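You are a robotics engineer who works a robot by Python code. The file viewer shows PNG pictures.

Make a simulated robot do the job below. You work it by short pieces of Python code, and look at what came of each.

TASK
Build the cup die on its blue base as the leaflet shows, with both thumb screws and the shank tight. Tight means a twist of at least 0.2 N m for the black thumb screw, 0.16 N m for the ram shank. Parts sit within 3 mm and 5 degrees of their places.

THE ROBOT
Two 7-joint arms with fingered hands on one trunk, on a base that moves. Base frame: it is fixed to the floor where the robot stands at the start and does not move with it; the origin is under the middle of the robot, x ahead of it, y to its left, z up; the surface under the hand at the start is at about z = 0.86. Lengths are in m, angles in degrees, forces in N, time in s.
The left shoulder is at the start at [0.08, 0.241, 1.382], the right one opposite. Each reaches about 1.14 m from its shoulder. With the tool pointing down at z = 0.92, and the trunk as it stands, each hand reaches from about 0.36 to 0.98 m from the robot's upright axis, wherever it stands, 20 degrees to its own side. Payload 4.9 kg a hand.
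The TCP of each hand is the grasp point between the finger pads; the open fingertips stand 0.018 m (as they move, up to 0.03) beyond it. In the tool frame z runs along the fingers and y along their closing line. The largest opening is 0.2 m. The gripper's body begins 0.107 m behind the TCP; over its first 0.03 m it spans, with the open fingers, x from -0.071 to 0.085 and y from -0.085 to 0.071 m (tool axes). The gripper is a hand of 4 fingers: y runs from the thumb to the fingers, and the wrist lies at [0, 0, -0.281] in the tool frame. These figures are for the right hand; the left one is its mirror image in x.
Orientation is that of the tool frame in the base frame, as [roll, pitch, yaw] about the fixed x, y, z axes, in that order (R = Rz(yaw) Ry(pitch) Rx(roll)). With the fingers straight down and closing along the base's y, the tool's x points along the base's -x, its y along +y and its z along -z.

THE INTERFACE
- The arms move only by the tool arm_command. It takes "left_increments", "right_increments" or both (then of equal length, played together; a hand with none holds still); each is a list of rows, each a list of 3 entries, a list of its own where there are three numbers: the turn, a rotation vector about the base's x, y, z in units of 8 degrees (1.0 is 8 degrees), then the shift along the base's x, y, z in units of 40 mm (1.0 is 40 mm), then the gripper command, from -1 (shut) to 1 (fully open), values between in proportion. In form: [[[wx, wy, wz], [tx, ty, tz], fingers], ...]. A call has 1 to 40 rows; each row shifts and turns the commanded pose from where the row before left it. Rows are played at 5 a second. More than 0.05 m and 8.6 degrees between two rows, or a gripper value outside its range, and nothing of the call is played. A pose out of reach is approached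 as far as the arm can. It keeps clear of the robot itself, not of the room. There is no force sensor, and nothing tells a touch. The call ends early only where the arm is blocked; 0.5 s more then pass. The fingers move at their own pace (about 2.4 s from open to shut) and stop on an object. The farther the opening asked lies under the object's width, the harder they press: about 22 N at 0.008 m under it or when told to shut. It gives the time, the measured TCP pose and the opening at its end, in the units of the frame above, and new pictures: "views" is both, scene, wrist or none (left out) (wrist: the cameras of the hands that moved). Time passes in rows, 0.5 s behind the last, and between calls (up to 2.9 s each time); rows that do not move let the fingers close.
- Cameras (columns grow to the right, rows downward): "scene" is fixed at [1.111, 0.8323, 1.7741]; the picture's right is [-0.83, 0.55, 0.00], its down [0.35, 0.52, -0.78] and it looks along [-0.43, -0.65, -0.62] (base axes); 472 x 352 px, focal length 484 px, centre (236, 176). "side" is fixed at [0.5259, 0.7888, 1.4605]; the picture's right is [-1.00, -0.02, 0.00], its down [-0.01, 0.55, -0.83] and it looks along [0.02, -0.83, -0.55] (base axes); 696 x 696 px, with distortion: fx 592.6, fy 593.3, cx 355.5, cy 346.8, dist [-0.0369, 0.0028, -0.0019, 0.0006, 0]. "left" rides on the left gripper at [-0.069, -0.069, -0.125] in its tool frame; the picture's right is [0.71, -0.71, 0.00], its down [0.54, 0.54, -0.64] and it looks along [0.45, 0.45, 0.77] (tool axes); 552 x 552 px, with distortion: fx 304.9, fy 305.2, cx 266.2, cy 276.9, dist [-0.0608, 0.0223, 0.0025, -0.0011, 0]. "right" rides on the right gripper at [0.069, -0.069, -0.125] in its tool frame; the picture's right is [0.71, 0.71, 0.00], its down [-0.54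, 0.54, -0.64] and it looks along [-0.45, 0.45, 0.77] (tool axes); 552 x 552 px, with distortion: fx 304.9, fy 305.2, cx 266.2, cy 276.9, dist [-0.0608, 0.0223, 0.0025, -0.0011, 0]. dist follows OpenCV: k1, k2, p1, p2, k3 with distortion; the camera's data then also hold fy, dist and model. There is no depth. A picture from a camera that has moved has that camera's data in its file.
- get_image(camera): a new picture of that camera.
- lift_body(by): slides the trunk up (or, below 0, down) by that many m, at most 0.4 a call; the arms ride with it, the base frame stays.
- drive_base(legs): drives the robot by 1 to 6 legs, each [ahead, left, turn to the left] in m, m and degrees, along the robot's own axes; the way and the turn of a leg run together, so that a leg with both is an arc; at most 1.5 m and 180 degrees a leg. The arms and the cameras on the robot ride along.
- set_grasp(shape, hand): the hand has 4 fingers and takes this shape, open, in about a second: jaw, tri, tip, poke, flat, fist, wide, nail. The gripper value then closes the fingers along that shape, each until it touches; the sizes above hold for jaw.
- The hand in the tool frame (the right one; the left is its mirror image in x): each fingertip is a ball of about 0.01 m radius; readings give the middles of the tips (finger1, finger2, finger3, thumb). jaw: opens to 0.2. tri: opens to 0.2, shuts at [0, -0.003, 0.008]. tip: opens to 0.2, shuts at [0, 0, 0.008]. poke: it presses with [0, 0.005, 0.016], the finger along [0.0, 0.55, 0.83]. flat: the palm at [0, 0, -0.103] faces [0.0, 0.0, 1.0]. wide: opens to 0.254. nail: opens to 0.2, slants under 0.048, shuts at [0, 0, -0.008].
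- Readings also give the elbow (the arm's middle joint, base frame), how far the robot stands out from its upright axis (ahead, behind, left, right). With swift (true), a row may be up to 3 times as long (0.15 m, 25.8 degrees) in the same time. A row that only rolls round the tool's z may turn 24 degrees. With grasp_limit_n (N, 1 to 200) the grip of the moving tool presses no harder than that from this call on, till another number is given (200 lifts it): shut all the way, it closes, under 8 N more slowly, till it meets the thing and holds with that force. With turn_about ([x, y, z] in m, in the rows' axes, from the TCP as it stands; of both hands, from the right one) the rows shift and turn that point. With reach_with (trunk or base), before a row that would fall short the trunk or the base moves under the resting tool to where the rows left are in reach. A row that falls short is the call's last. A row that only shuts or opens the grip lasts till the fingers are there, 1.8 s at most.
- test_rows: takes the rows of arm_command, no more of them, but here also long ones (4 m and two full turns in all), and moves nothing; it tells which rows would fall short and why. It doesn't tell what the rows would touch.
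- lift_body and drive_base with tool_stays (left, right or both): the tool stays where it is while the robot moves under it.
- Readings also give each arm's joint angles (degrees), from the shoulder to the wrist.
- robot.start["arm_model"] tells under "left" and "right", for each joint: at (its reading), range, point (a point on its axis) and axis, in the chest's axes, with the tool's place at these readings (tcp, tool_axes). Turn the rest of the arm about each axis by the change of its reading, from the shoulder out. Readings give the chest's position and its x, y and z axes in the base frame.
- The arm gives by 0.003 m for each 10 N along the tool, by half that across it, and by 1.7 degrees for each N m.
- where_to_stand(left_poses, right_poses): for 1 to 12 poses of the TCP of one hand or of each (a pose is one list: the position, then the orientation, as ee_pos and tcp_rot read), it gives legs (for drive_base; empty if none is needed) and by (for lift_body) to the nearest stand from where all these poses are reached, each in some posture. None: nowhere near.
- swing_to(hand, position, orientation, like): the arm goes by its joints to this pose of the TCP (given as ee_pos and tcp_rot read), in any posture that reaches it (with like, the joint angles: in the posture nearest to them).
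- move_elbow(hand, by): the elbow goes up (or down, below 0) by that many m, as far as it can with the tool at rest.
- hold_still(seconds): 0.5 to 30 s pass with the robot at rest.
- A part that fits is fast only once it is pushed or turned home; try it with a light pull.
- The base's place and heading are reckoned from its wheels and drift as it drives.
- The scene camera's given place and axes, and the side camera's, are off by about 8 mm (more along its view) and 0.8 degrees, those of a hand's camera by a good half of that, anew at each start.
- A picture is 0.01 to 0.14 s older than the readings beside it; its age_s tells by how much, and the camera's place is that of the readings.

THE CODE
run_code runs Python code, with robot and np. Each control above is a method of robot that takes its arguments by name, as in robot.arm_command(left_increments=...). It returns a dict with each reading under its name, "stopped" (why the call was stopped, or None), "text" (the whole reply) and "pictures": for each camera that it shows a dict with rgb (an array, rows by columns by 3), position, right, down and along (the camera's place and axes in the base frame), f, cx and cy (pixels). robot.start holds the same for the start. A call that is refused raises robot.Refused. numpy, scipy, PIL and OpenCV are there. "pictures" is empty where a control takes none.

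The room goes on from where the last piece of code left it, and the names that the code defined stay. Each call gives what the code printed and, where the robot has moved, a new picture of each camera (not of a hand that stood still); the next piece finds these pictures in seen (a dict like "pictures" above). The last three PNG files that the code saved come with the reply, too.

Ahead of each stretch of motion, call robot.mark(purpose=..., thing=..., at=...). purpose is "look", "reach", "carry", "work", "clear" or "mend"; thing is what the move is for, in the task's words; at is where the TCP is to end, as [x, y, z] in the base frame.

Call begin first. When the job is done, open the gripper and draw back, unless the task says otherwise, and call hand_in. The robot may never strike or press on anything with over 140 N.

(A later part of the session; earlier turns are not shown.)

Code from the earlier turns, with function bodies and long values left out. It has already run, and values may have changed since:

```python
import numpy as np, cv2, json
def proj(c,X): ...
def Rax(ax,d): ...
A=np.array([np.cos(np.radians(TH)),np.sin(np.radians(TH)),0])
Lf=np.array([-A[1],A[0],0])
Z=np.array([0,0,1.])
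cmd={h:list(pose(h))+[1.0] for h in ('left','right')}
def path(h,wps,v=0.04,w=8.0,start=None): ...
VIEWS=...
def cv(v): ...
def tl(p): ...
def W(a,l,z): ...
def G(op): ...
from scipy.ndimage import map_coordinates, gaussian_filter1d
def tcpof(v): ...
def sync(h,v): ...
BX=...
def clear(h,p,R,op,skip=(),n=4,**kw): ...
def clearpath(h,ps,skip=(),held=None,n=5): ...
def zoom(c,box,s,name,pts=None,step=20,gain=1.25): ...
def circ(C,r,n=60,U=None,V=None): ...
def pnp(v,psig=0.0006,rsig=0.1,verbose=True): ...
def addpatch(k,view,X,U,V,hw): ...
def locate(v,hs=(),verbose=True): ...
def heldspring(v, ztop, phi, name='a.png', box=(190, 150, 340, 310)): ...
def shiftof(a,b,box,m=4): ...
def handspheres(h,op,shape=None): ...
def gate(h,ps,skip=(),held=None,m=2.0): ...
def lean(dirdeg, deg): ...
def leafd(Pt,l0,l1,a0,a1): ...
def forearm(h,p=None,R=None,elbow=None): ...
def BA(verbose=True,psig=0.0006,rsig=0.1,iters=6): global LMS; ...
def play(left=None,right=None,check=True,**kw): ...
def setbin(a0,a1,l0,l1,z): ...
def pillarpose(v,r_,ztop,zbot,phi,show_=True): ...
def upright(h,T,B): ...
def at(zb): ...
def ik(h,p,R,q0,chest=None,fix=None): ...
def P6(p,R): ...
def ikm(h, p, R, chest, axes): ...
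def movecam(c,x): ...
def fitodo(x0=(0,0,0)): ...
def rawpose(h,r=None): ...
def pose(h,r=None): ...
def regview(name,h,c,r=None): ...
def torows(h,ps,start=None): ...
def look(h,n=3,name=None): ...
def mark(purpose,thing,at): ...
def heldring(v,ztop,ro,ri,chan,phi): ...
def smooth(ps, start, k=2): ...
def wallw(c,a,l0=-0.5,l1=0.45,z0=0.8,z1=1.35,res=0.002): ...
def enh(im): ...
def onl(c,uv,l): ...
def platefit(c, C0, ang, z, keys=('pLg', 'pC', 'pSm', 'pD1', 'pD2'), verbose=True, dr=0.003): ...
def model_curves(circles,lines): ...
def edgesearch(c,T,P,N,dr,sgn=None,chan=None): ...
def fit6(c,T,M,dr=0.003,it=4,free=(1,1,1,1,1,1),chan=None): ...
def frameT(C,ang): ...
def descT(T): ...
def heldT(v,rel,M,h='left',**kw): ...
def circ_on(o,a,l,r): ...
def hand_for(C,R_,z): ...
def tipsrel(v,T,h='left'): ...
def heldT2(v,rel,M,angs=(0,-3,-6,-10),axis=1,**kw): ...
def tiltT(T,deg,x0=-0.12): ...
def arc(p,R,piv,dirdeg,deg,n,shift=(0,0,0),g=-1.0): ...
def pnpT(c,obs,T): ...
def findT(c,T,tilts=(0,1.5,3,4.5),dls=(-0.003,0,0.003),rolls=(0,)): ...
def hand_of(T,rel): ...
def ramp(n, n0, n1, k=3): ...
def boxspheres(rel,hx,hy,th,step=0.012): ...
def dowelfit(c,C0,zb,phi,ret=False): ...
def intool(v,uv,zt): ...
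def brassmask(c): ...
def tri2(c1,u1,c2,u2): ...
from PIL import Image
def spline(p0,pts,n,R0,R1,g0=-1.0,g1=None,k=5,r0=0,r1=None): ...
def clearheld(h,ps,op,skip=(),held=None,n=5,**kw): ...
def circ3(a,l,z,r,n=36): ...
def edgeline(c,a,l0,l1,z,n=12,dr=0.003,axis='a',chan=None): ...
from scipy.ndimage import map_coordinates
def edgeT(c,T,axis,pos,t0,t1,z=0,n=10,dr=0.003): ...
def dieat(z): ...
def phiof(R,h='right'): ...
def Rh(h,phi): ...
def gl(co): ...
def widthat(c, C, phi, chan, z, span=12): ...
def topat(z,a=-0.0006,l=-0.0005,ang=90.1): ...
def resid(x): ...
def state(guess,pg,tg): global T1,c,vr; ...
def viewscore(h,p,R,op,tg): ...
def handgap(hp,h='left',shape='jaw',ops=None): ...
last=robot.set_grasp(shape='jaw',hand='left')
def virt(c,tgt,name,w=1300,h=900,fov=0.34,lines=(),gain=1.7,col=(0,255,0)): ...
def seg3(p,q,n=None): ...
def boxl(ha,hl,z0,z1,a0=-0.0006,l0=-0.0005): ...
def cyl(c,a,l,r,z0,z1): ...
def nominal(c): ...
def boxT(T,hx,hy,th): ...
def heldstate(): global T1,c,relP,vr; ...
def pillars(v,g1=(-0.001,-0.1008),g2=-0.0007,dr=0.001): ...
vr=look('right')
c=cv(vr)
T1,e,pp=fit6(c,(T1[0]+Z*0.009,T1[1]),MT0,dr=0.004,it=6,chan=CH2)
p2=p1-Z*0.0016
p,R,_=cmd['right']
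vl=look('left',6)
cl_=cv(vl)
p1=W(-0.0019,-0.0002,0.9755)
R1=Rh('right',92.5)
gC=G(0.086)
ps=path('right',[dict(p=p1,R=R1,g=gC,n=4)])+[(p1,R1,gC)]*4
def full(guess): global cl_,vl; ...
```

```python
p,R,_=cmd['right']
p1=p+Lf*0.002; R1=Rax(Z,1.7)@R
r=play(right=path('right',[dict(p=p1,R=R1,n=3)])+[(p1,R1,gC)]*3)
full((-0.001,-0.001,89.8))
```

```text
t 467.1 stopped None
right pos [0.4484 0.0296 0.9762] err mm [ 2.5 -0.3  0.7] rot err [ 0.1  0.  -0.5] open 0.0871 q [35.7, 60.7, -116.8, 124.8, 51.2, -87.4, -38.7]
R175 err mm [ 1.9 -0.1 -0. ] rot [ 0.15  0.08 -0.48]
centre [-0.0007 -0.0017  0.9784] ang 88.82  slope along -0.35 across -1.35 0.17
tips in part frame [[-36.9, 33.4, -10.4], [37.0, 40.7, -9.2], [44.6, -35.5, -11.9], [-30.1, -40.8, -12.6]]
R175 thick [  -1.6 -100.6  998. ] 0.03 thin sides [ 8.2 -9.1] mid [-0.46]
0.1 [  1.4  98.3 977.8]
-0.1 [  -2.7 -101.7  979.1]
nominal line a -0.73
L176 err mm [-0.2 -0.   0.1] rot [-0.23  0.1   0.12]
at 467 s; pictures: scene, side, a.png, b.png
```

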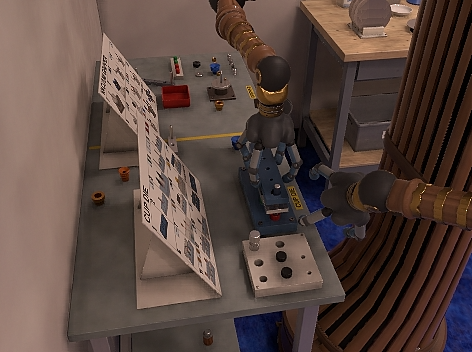

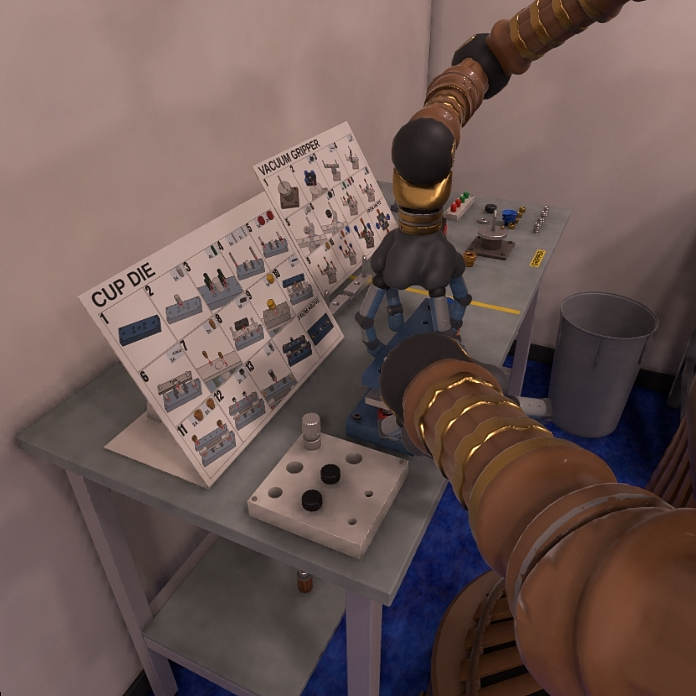

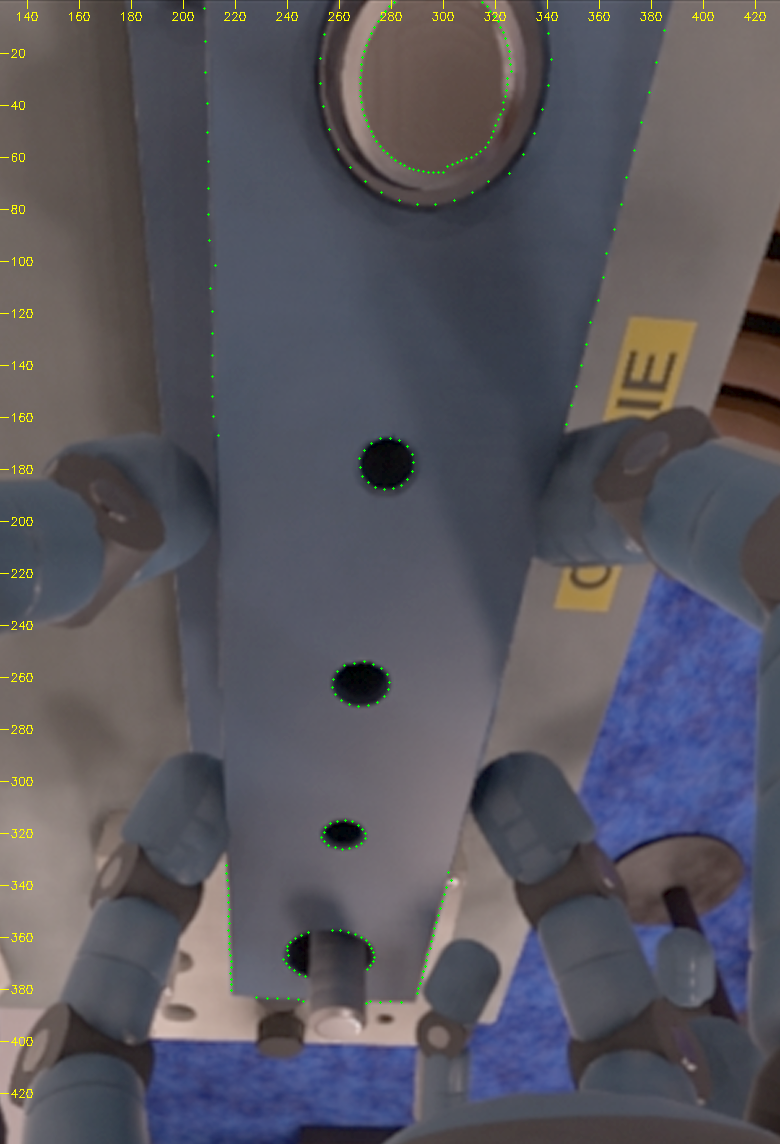

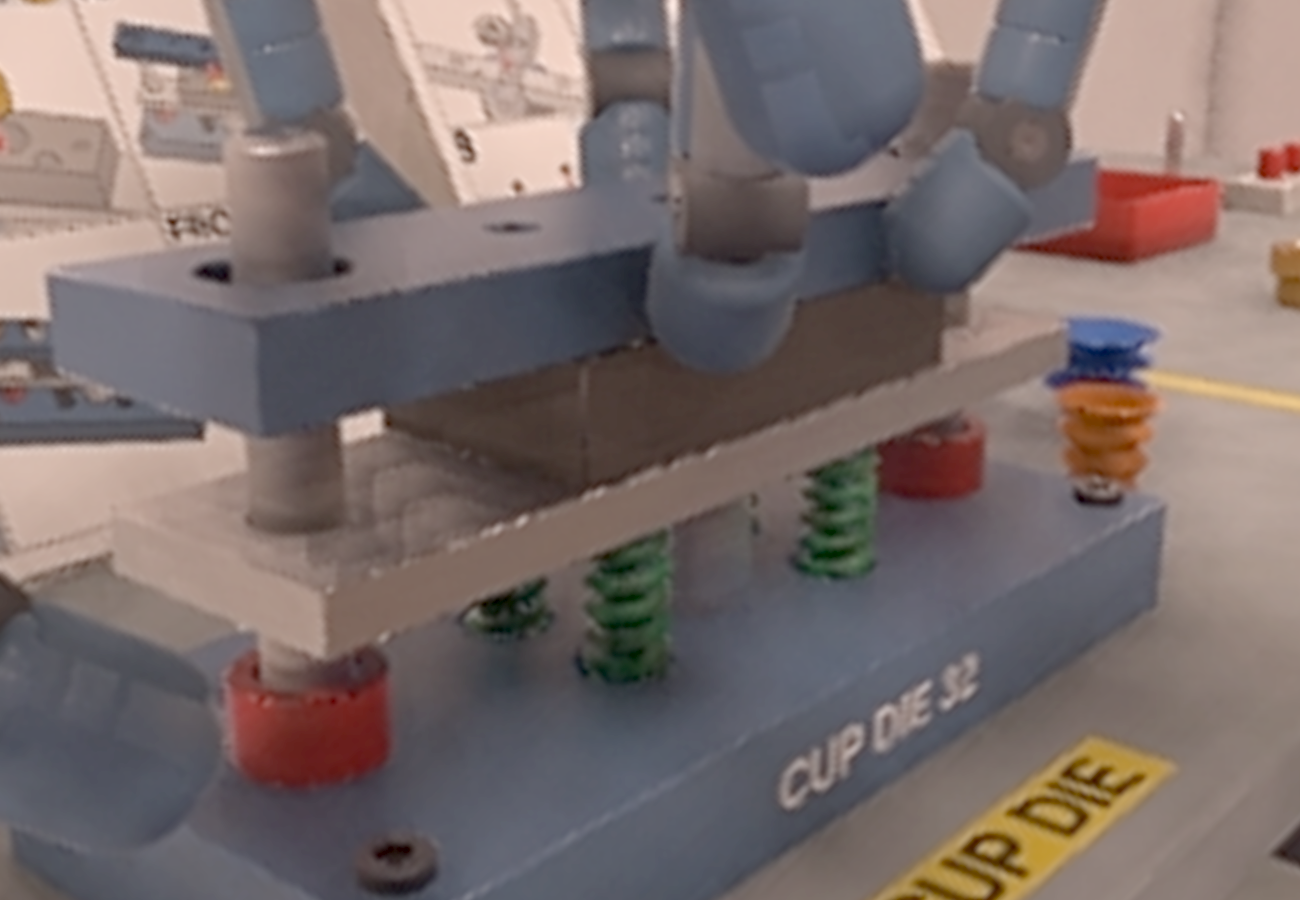

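```python
p,R,_=cmd['right']
p1=p+Lf*0.001-A*0.0009; R1=Rax(Z,2.0)@R
r=play(right=path('right',[dict(p=p1,R=R1,n=3)])+[(p1,R1,gC)]*3)
full((-0.001,-0.001,89.8))
```

```text
t 469.2 stopped None
right pos [0.4476 0.0315 0.9753] err mm [ 2.1  0.4 -0.2] rot err [ 0.   0.2 -0.4] open 0.0872 q [35.0, 61.1, -116.8, 124.5, 51.6, -87.1, -40.4]
R177 err mm [ 1.7  0.6 -0.4] rot [ 0.04  0.25 -0.32]
centre [-0.0016 -0.0015  0.9785] ang 90.83  slope along -0.34 across -0.92 0.19
tips in part frame [[-35.5, 33.3, -10.9], [38.3, 40.8, -10.0], [46.1, -35.4, -12.3], [-28.5, -40.9, -12.7]]
R177 thick [  -1.8 -100.   998. ] 0.03 thin sides [  8.3 -10.7] mid [-1.21]
0.1 [ -3.   98.5 977.9]
-0.1 [  -0.1 -101.5  979.1]
nominal line a -1.57
L178 err mm [-0.1 -0.   0. ] rot [-0.23  0.1   0.12]
at 469 s; pictures: scene, side, a.png, b.png
```

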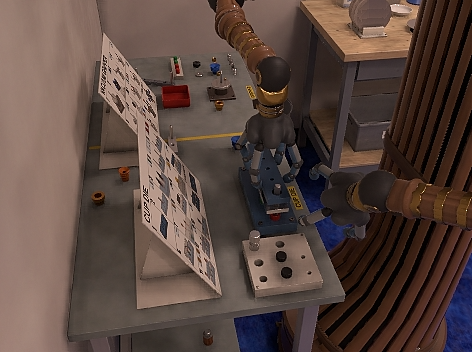

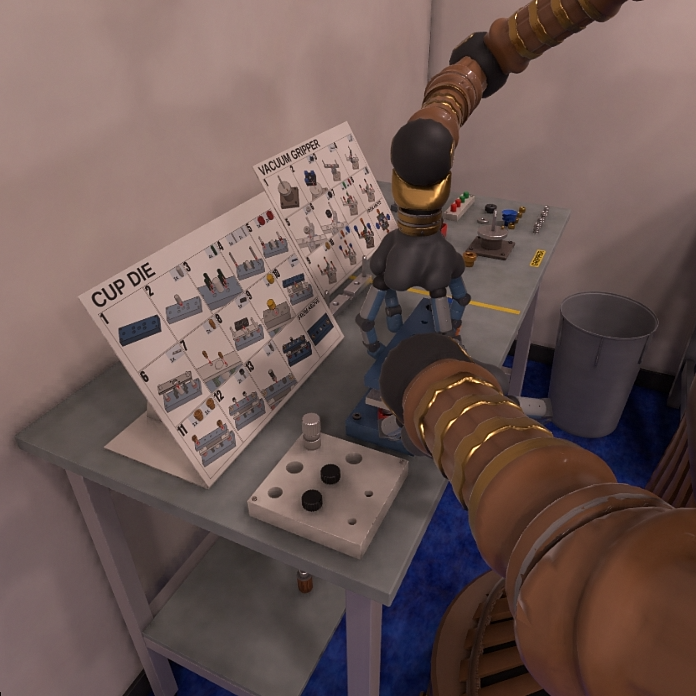

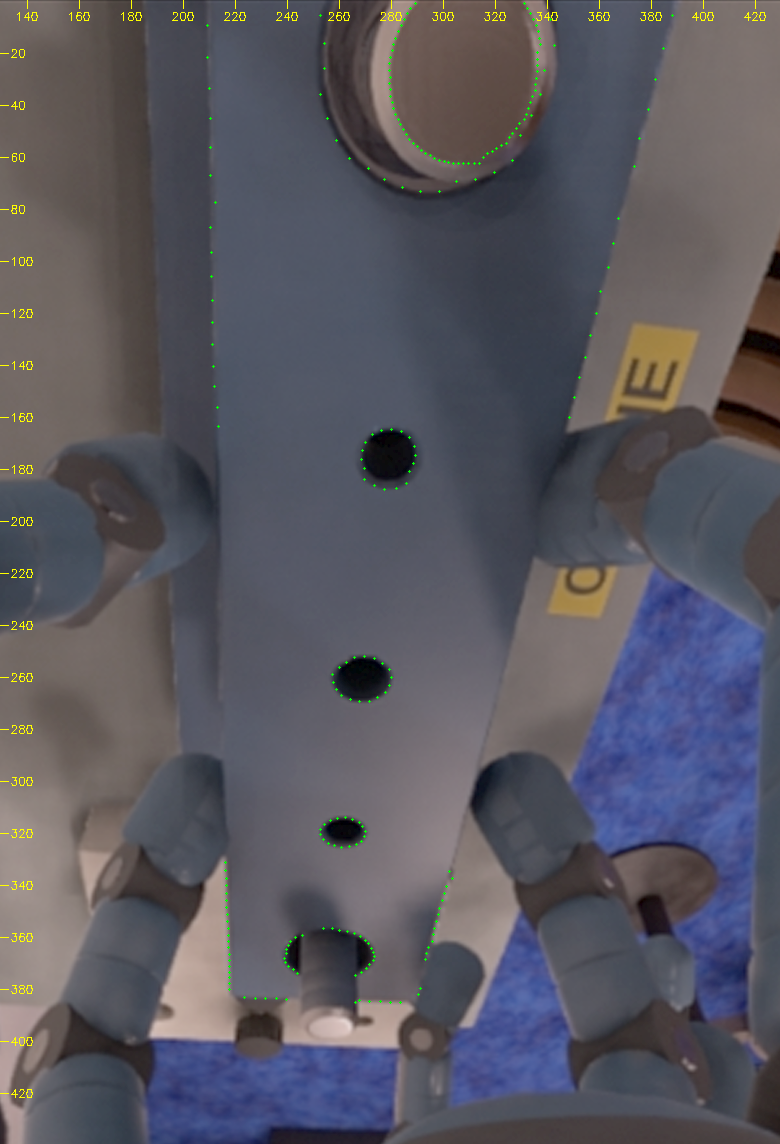

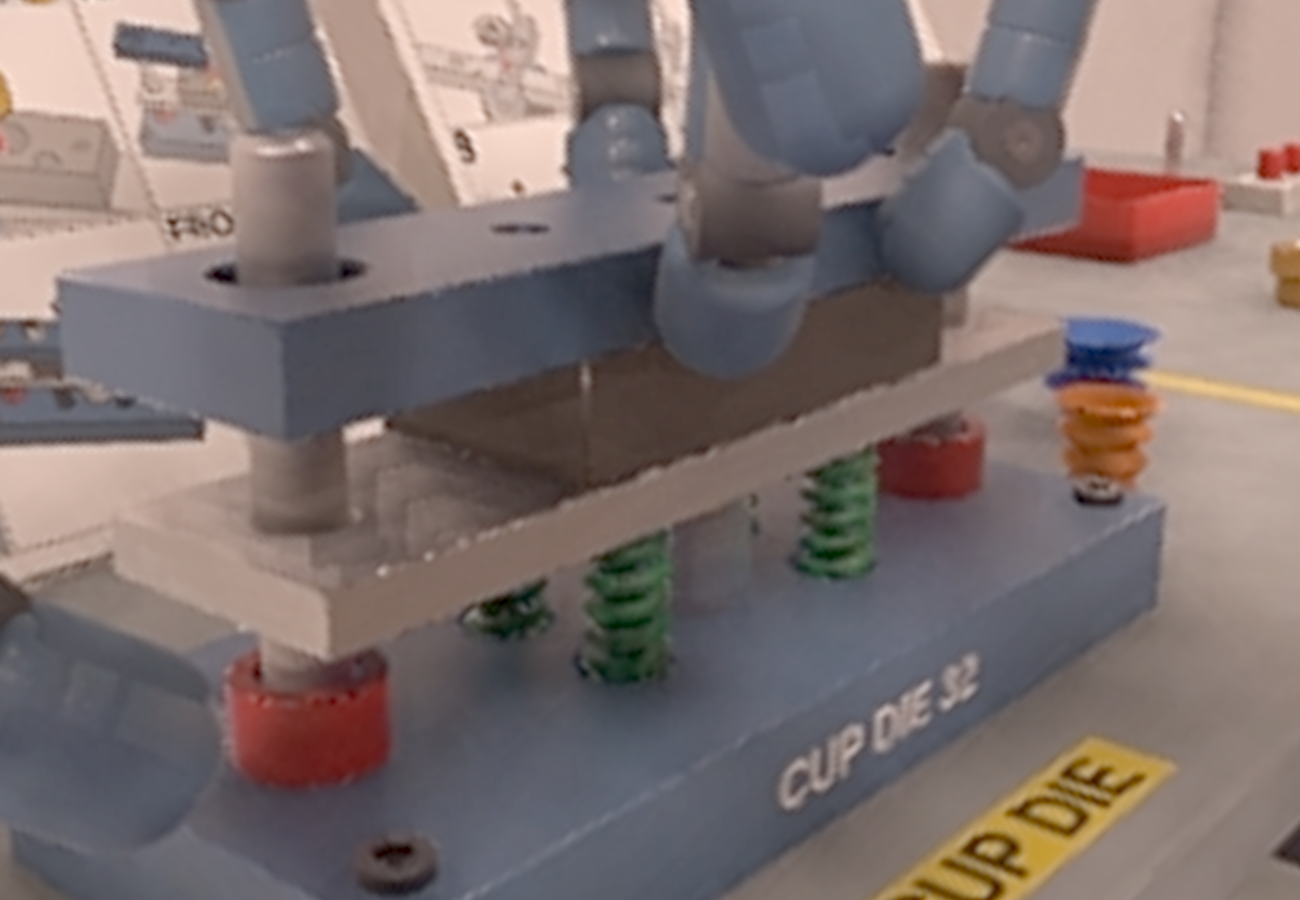

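```python
p,R,_=cmd['right']
p1=p-Lf*0.001+A*0.001; R1=Rh('right',91.5)
r=play(right=path('right',[dict(p=p1,R=R1,g=G(0.104),n=3)])+[(p1,R1,G(0.104))])
full((-0.001,-0.001,90.4))
```

```text
t 470.7 stopped None
right pos [0.4484 0.0292 0.9745] err mm [ 2.4 -0.6 -1. ] rot err [0.1 0.  0.1] open 0.1031 q [35.9, 60.1, -116.6, 124.7, 50.8, -87.8, -36.8]
R179 err mm [ 2.2  0.  -1.1] rot [0.07 0.06 0.02]
centre [-0.0006 -0.0023  0.9783] ang 90.86  slope along -0.43 across -0.75 0.21
tips in part frame [[-40.2, 41.6, -11.4], [46.8, 43.0, -11.0], [47.8, -43.3, -12.0], [-37.8, -45.3, -13.0]]
R179 thick [  -0.5 -100.6  998. ] 0.02 thin sides [  6.  -10.2] mid [-2.08]
0.1 [ -2.1  97.7 977.5]
-0.1 [   0.9 -102.3  979. ]
nominal line a -0.48
L180 err mm [-0.2  0.1  0. ] rot [-0.23  0.1   0.12]
at 471 s; pictures: scene, right, side, a.png, b.png
```

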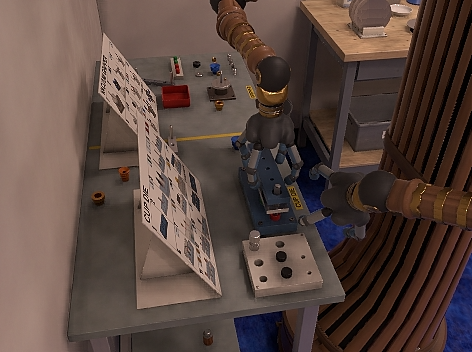

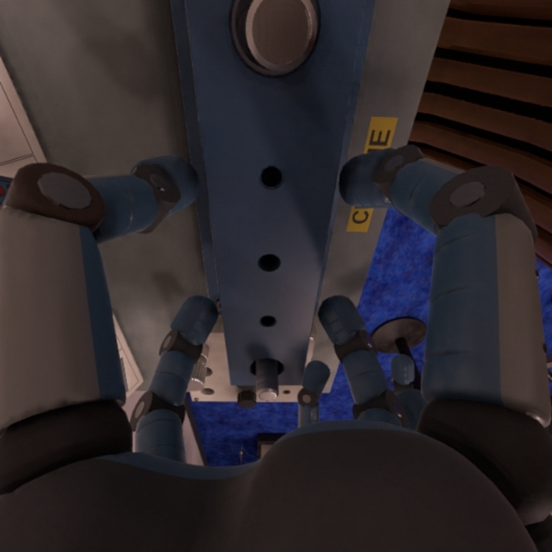

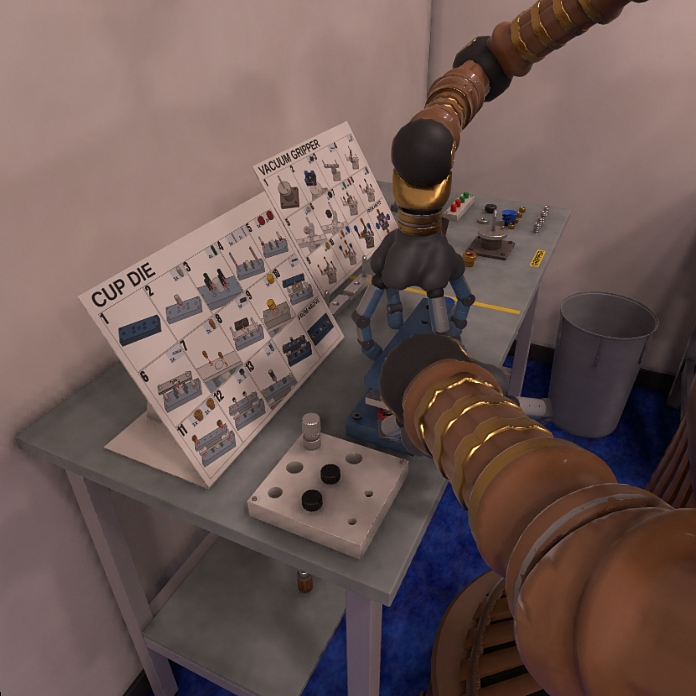

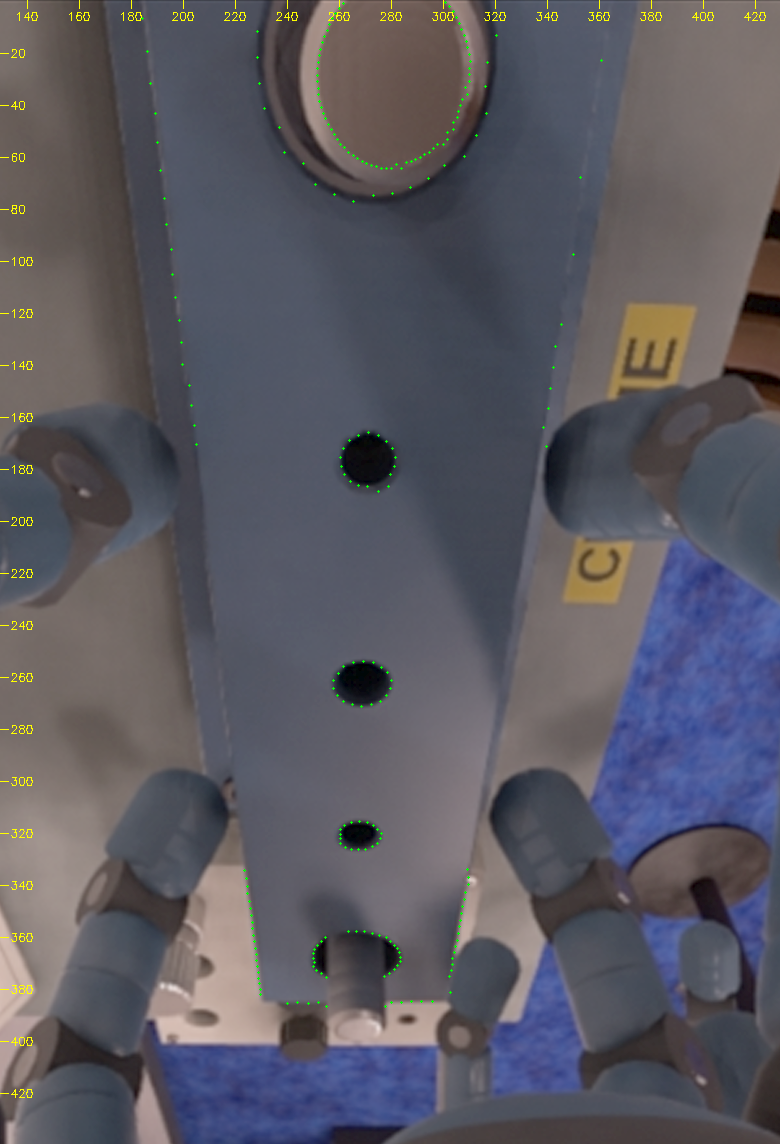

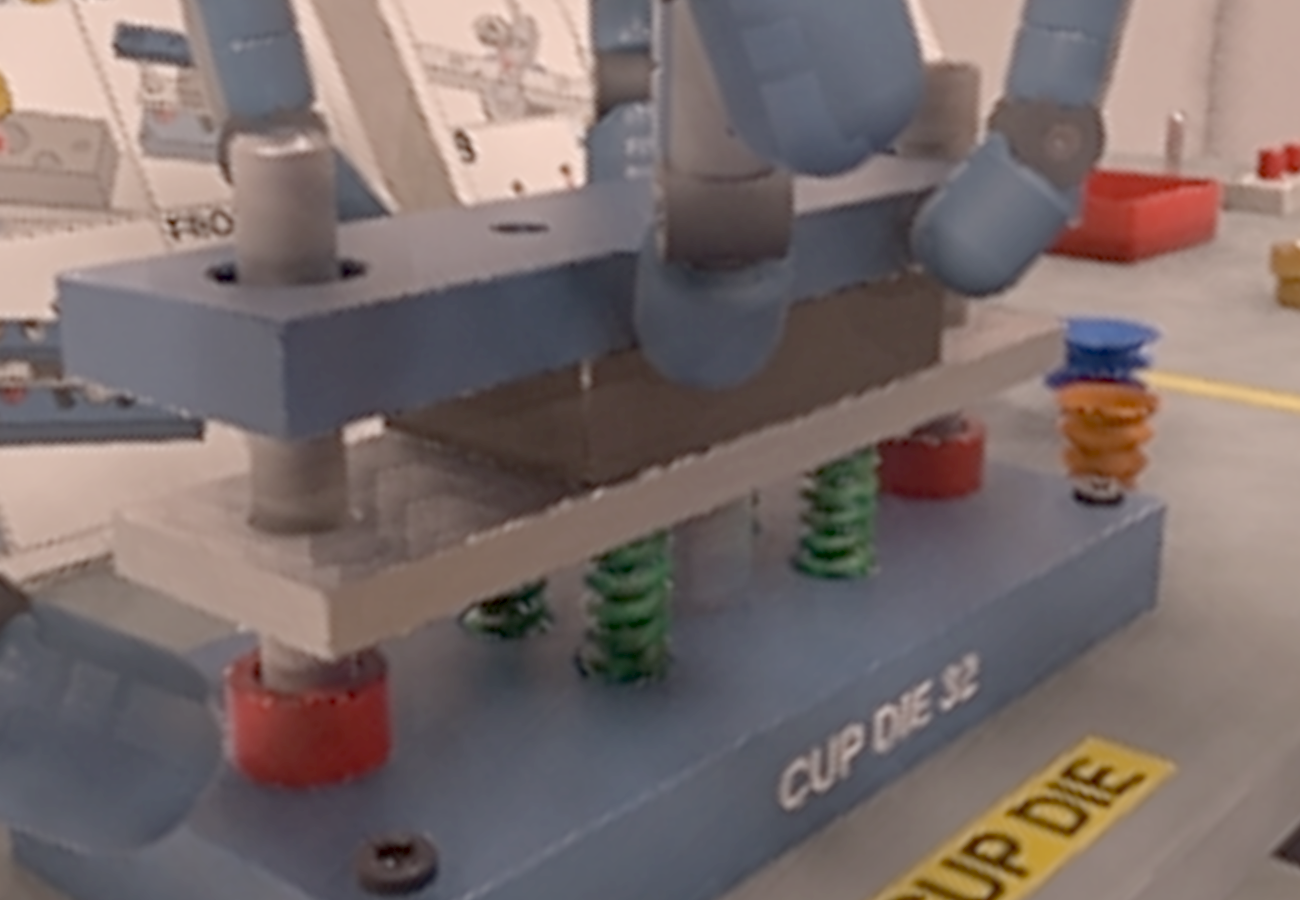

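```python
sync('right',vr)
p0=cmd['right'][0]; Rk=Rh('right',90.3); zz=0.9775
L=[-0.008,-0.03,-0.065,-0.102,-0.137,-0.163,-0.178,-0.183,-0.181,-0.175,-0.168,-0.163,-0.161]
Gs=[0.104]*7+[0.085,0.067,0.05,0.04,0.04,0.04]
ps=[(W(0.0003*min(1,i/4)-0.0+0.0004*(i>4),l,0.9755+(zz-0.9755)*min(1,i/3)),Rk if i>0 else Rh('right',91),G(g)) for i,(l,g) in enumerate(zip(L,Gs))]
BX['topp']=(-0.0006,-0.0023,0.0285,0.125,0.86,0.9587,0.9785)
print(clearpath('right',ps))
r=play(right=ps)
vr=look('right'); c=cv(vr); pt,Rt=tcpof(vr); tipsrel(vr,T1,'right')
vl0=look('left',8)
zoom(c,(150,180,400,430),4,'a.png',None,gain=1.6)
virt(cv(vl0),W(-0.01,-0.05,0.95),'b.png',fov=0.3)
```

```text
[(-3.9, 'topp'), (6.0, 'die'), (19.6, 'pR'), (25.5, 'strip'), (30.3, 'punch')]
t 473.8 stopped None
right pos [ 0.3802 -0.1194  0.9785] err mm [-0.6 -0.   1. ] rot err [-0.   0.1  0.2] open 0.0394 q [58.9, 70.9, -127.9, 133.7, 49.5, -78.8, -47.0]
R181 err mm [-0.9 -1.   1. ] rot [-0.    0.12  0.26]
tips in part frame [[-168.5, 9.7, 1.9], [-152.0, 8.8, 1.3], [-153.6, -5.3, 1.9], [-169.6, -8.8, -1.1]]
L182 err mm [-0.1 -0.6  0.1] rot [-0.22  0.09  0.12]
at 474 s; pictures: scene, right, side, a.png, b.png
```

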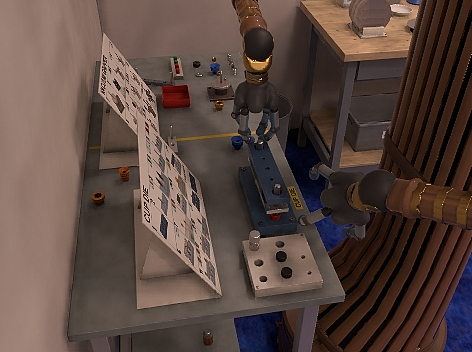

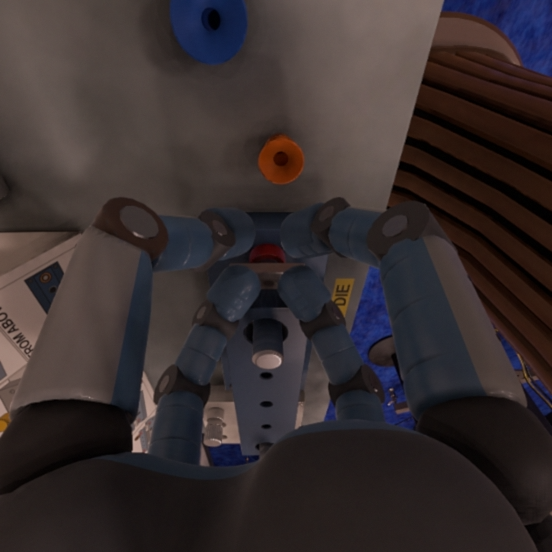

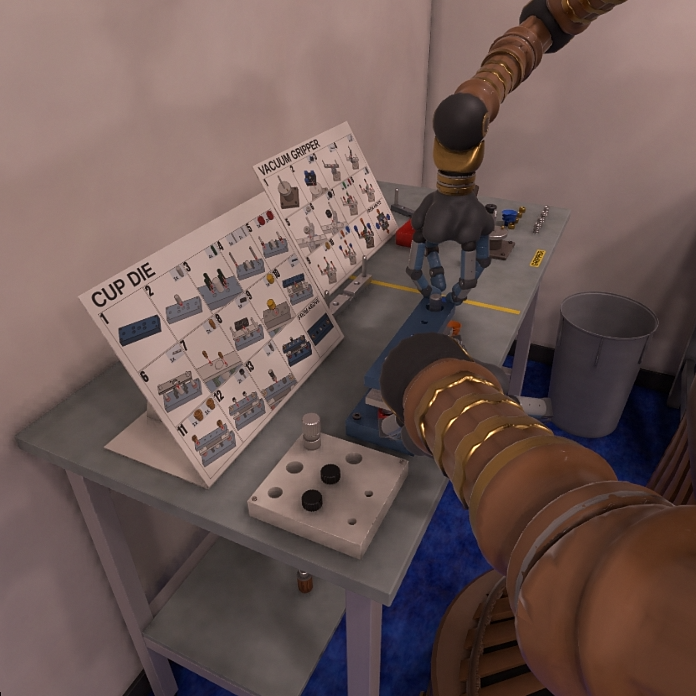

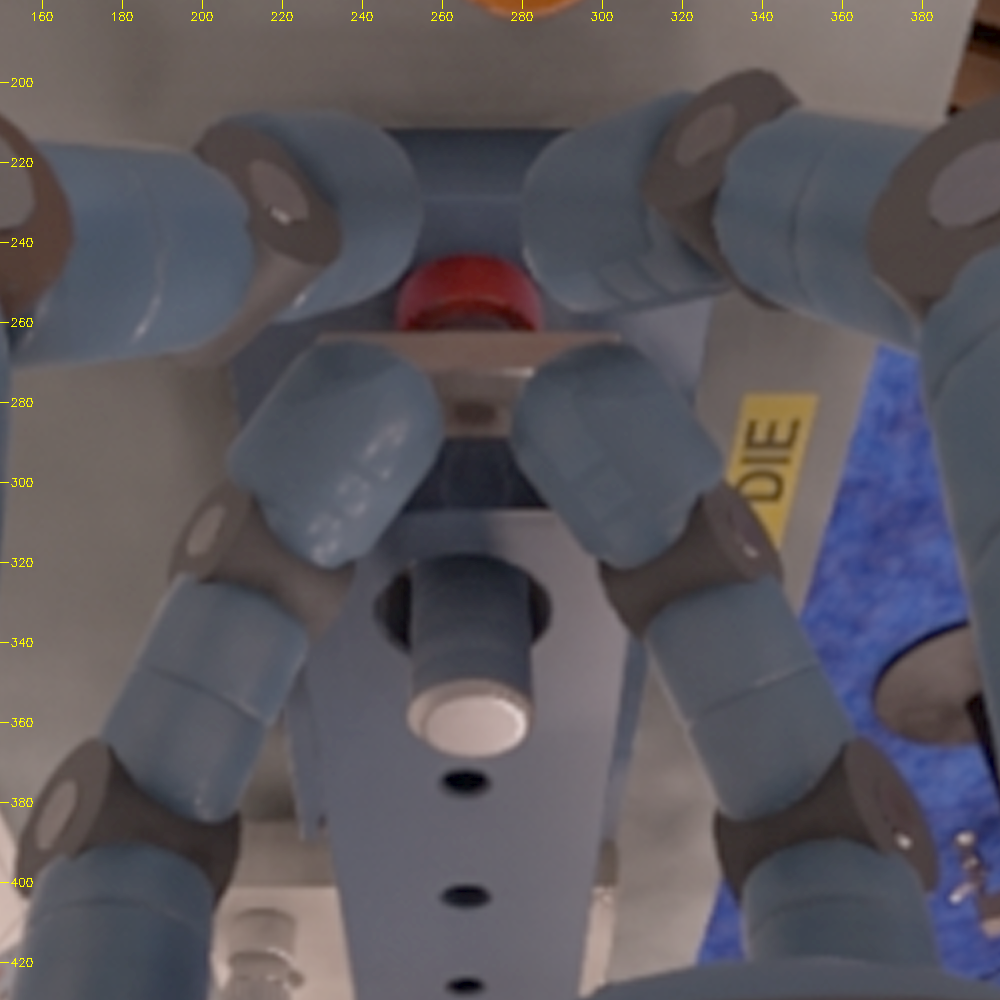

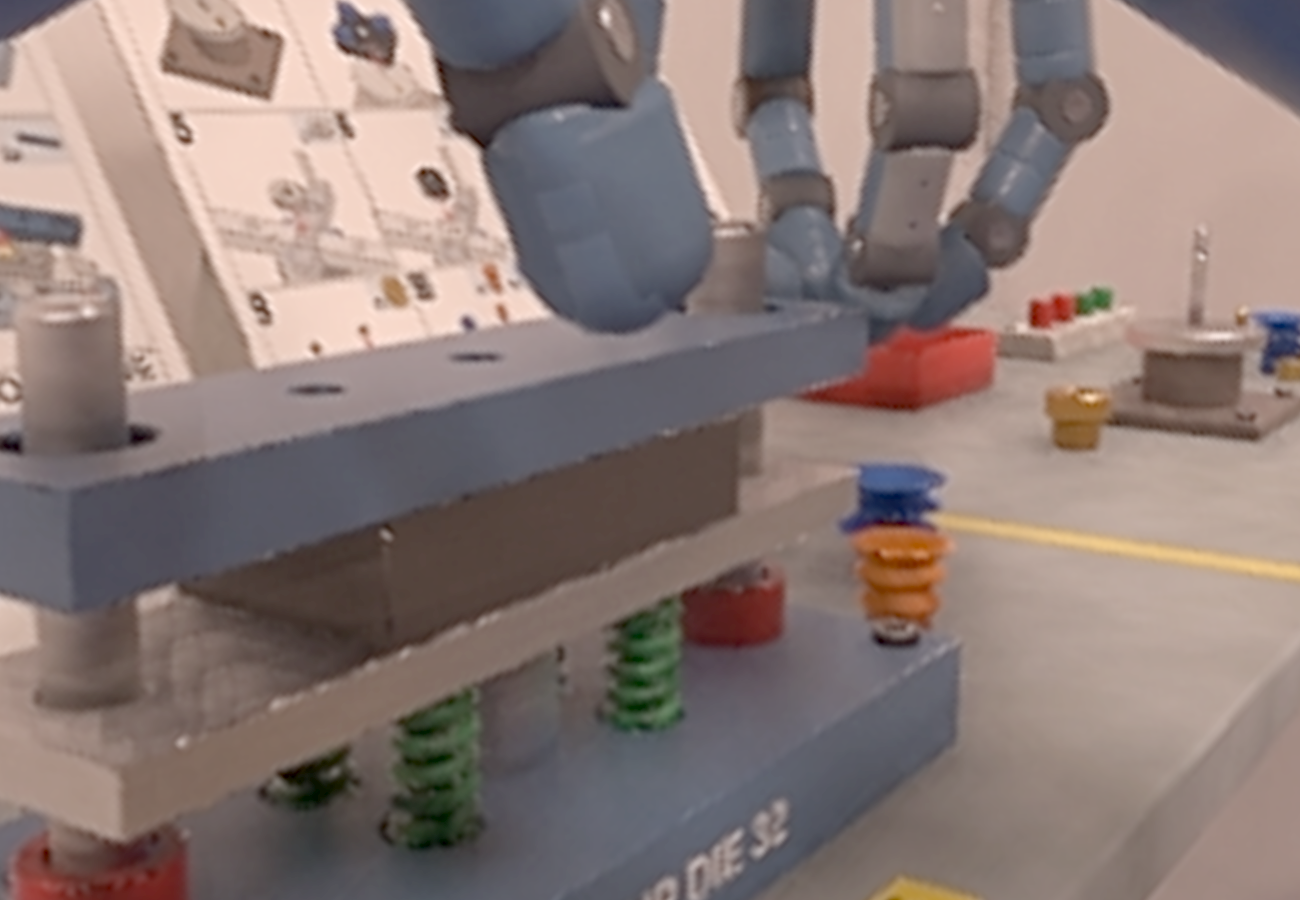

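```python
print(last['text'][:900])
vr=look('right'); c=cv(vr); print(last['right_fingertips'],last['right_opening'])
def vedge(v,a,l,z0,z1,dr=0.004,n=8):
    # lateral offset (mm, + right in the picture) of an upright edge near (a,l)
    c=cv(v); d=np.array([a,l])-tl(c['position'])[:2]; d/=np.linalg.norm(d); rt=np.array([d[1],-d[0]]); s=np.linspace(-dr,dr,81)
    img=c['rgb'].astype(np.float32); I=0
    for z in np.linspace(z0,z1,n):
        uv=proj(c,np.array([W(a+x*rt[0],l+x*rt[1],z) for x in s])); I=I+np.array([map_coordinates(img[...,k],[uv[:,1],uv[:,0]],order=3) for k in range(3)])
    g=np.linalg.norm(gaussian_filter1d(I,3,axis=1,order=1),axis=0); w=np.maximum(g-0.6*g.max(),0); return round(float((s*w).sum()/w.sum())*1000,2)
EDG={'base far':(-0.0546,-0.1305,0.868,0.886),'plate near':(-0.0291,0.1245,0.962,0.975),'plate back':(0.0279,0.1245,0.962,0.975),'plate far':(-0.0291,-0.1255,0.962,0.975),'die back':(0.0274,0.0585,0.937,0.942),'die far':(-0.0286,-0.0595,0.937,0.944),'strip near':(-0.0296,0.1195,0.926,0.933),'strip far':(-0.0296,-0.1205,0.926,0.932),'thin R':(-0.0054,0.093,0.985,0.994)}
def edges(v): print(v,{k:vedge(v,*e) for k,e in EDG.items()})
for v_ in ('L166','L170','L178','L180',vl0): edges(v_)
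virt(cv(vl0),W(-0.01,0.02,0.93),'b.png',fov=0.26)
```

```text
time: 473.8
left_ee_pos: [0.3917, 0.217, 0.9637]
left_tcp_rot: [138.3, 15.6, -7.4]
left_opening: 0.1394
left_shape: jaw
left_fingertips: [[-0.0786, -0.0001, 0.0081], [-0.0001, 0.0792, 0.0077], [0.0796, 0.0003, 0.0088], [0.0002, -0.0798, 0.0079]]
left_joint angles: [96.4, 67.2, -146.9, 131.7, 70.1, -39.2, -34.8]
left_elbow: [0.3796, 0.7636, 1.3326]
right_ee_pos: [0.381, -0.1187, 0.9785]
right_tcp_rot: [180.0, -0.1, -159.1]
right_opening: 0.0394
right_shape: jaw
right_fingertips: [[0.0117, -0.0009, -0.0028], [-0.0005, 0.0102, -0.0021], [-0.0094, -0.0008, -0.0029], [-0.0007, -0.0147, -0.0001]]
right_joint angles: [58.9, 70.9, -127.9, 133.7, 49.5, -78.8, -47.0]
right_elbow: [0.1725, -0.4633, 1.3669]
right joints allow a turn about the tool's z of: [260.0, -150.0]
trunk travel left (down, up): [-0.555, 0.285]
robot x, y, heading: [0.0911, 0.1925, -21.6]
stands out: [0.459, 0.3, 0.729, 0.656]

R183 err mm [-0.9 -1.   1. ] rot [-0.    0.12  0.26]
[[0.0117, -0.0009, -0.0028], [-0.0005, 0.0102, -0.0021], [-0.0094, -0.0008, -0.0029], [-0.0007, -0.0147, -0.0001]] 0.0394
L166 {'base far': 0.05, 'plate near': -0.22, 'plate back': -1.09, 'plate far': -1.53, 'die back': 0.75, 'die far': 0.14, 'strip near': 0.72, 'strip far': -0.19, 'thin R': -0.63}
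L170 {'base far': 0.12, 'plate near': -1.35, 'plate back': -1.11, 'plate far': -0.69, 'die back': 0.79, 'die far': 0.11, 'strip near': 0.8, 'strip far': -0.17, 'thin R': -0.55}
L178 {'base far': -0.18, 'plate near': 1.8, 'plate back': 0.25, 'plate far': -1.74, 'die back': 1.03, 'die far': -0.23, 'strip near': 1.65, 'strip far': -1.29, 'thin R': 0.83}
L180 {'base far': -0.16, 'plate near': 1.88, 'plate back': 0.38, 'plate far': -0.26, 'die back': 0.93, 'die far': -0.16, 'strip near': 1.71, 'strip far': -1.27, 'thin R': 0.86}
L182 {'base far': -0.2, 'plate near': 1.56, 'plate back': 0.53, 'plate far': -1.51, 'die back': 0.79, 'die far': -0.4, 'strip near': 1.56, 'strip far': -1.27, 'thin R': 0.43}
at 474 s; pictures: b.png
```

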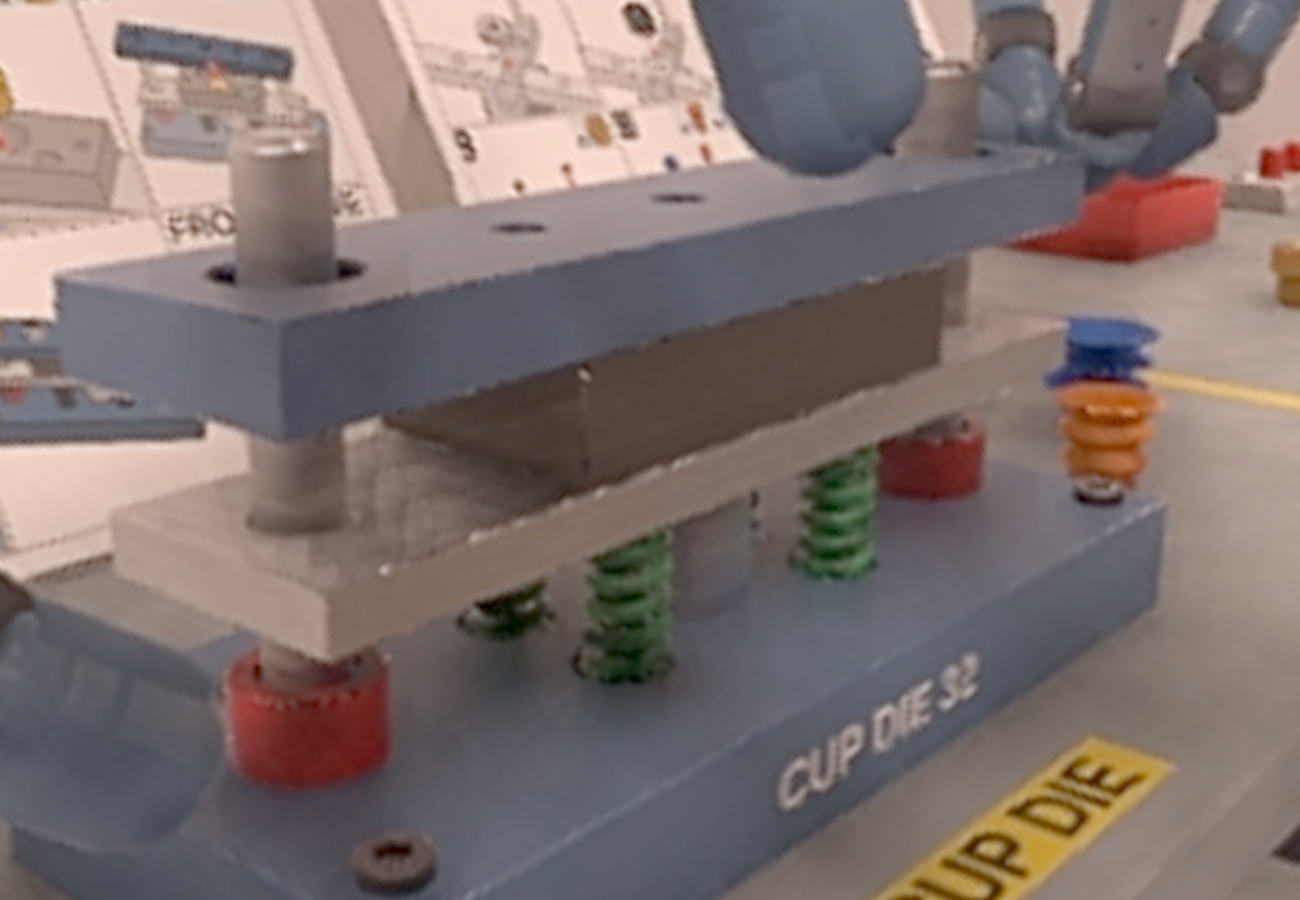

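```python
g_=robot.get_image(camera='right'); print(g_['text'][:900])
Image.fromarray(np.hstack([cv('R137')['rgb'],cv(vr)['rgb'],cv('R134')['rgb']])).save('a.png')
```

```text
taken
at 474 s; pictures: a.png
```

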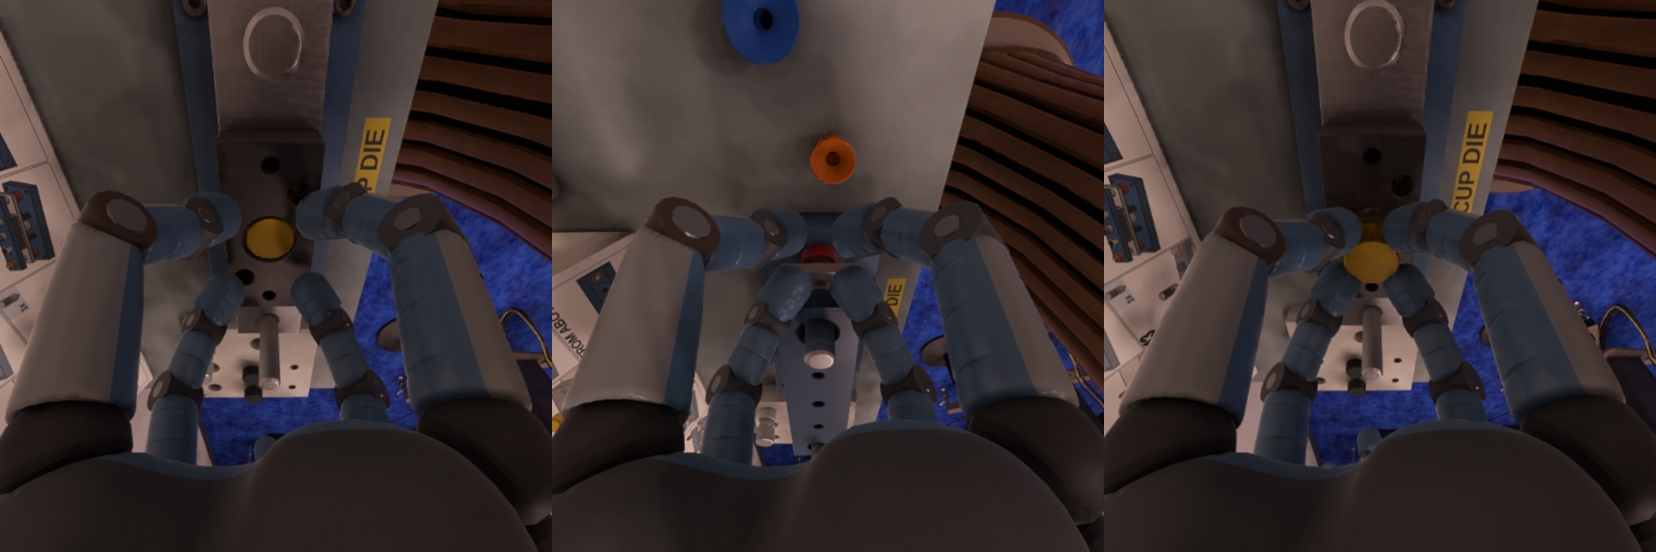

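```python
pb=W(0.462,-0.073,0.8885); res=[]
for k in VIEWS:
    c=cv(k); d=pb-c['position']; uv=proj(c,pb); cosang=d@c['along']/np.linalg.norm(d)
    if cosang>0.6 and 10<uv[0]<c['rgb'].shape[1]-10 and 10<uv[1]<c['rgb'].shape[0]-10:
        u,v=uv.astype(int); col=c['rgb'][v-2:v+3,u-2:u+3].reshape(-1,3).mean(0)
        if col[0]>1.9*col[2]: res.append((round(np.linalg.norm(d)/c['f']*1000,2),k))
print(sorted(res)[:8])
ims=[virt(cv(k),pb-Z*0.013,None,w=400,h=400,fov=0.08)[0] for _,k in sorted(res)[:3]]
p2=W(0.054,-0.522,0.877); ims2=[virt(cv(k),p2,None,w=400,h=400,fov=0.08)[0] for k in ('R132','L182','R51')]
Image.fromarray(np.vstack([np.hstack(ims+[ims[0]*0]*(3-len(ims))),np.hstack(ims2)])).save('a.png')
```

```text
[(np.float64(0.45), 'R23'), (np.float64(0.52), 'R24'), (np.float64(0.62), 'R22'), (np.float64(0.96), 'L68'), (np.float64(0.97), 'L59'), (np.float64(0.97), 'L60'), (np.float64(0.97), 'L61'), (np.float64(0.97), 'L63')]
at 474 s; pictures: a.png
```

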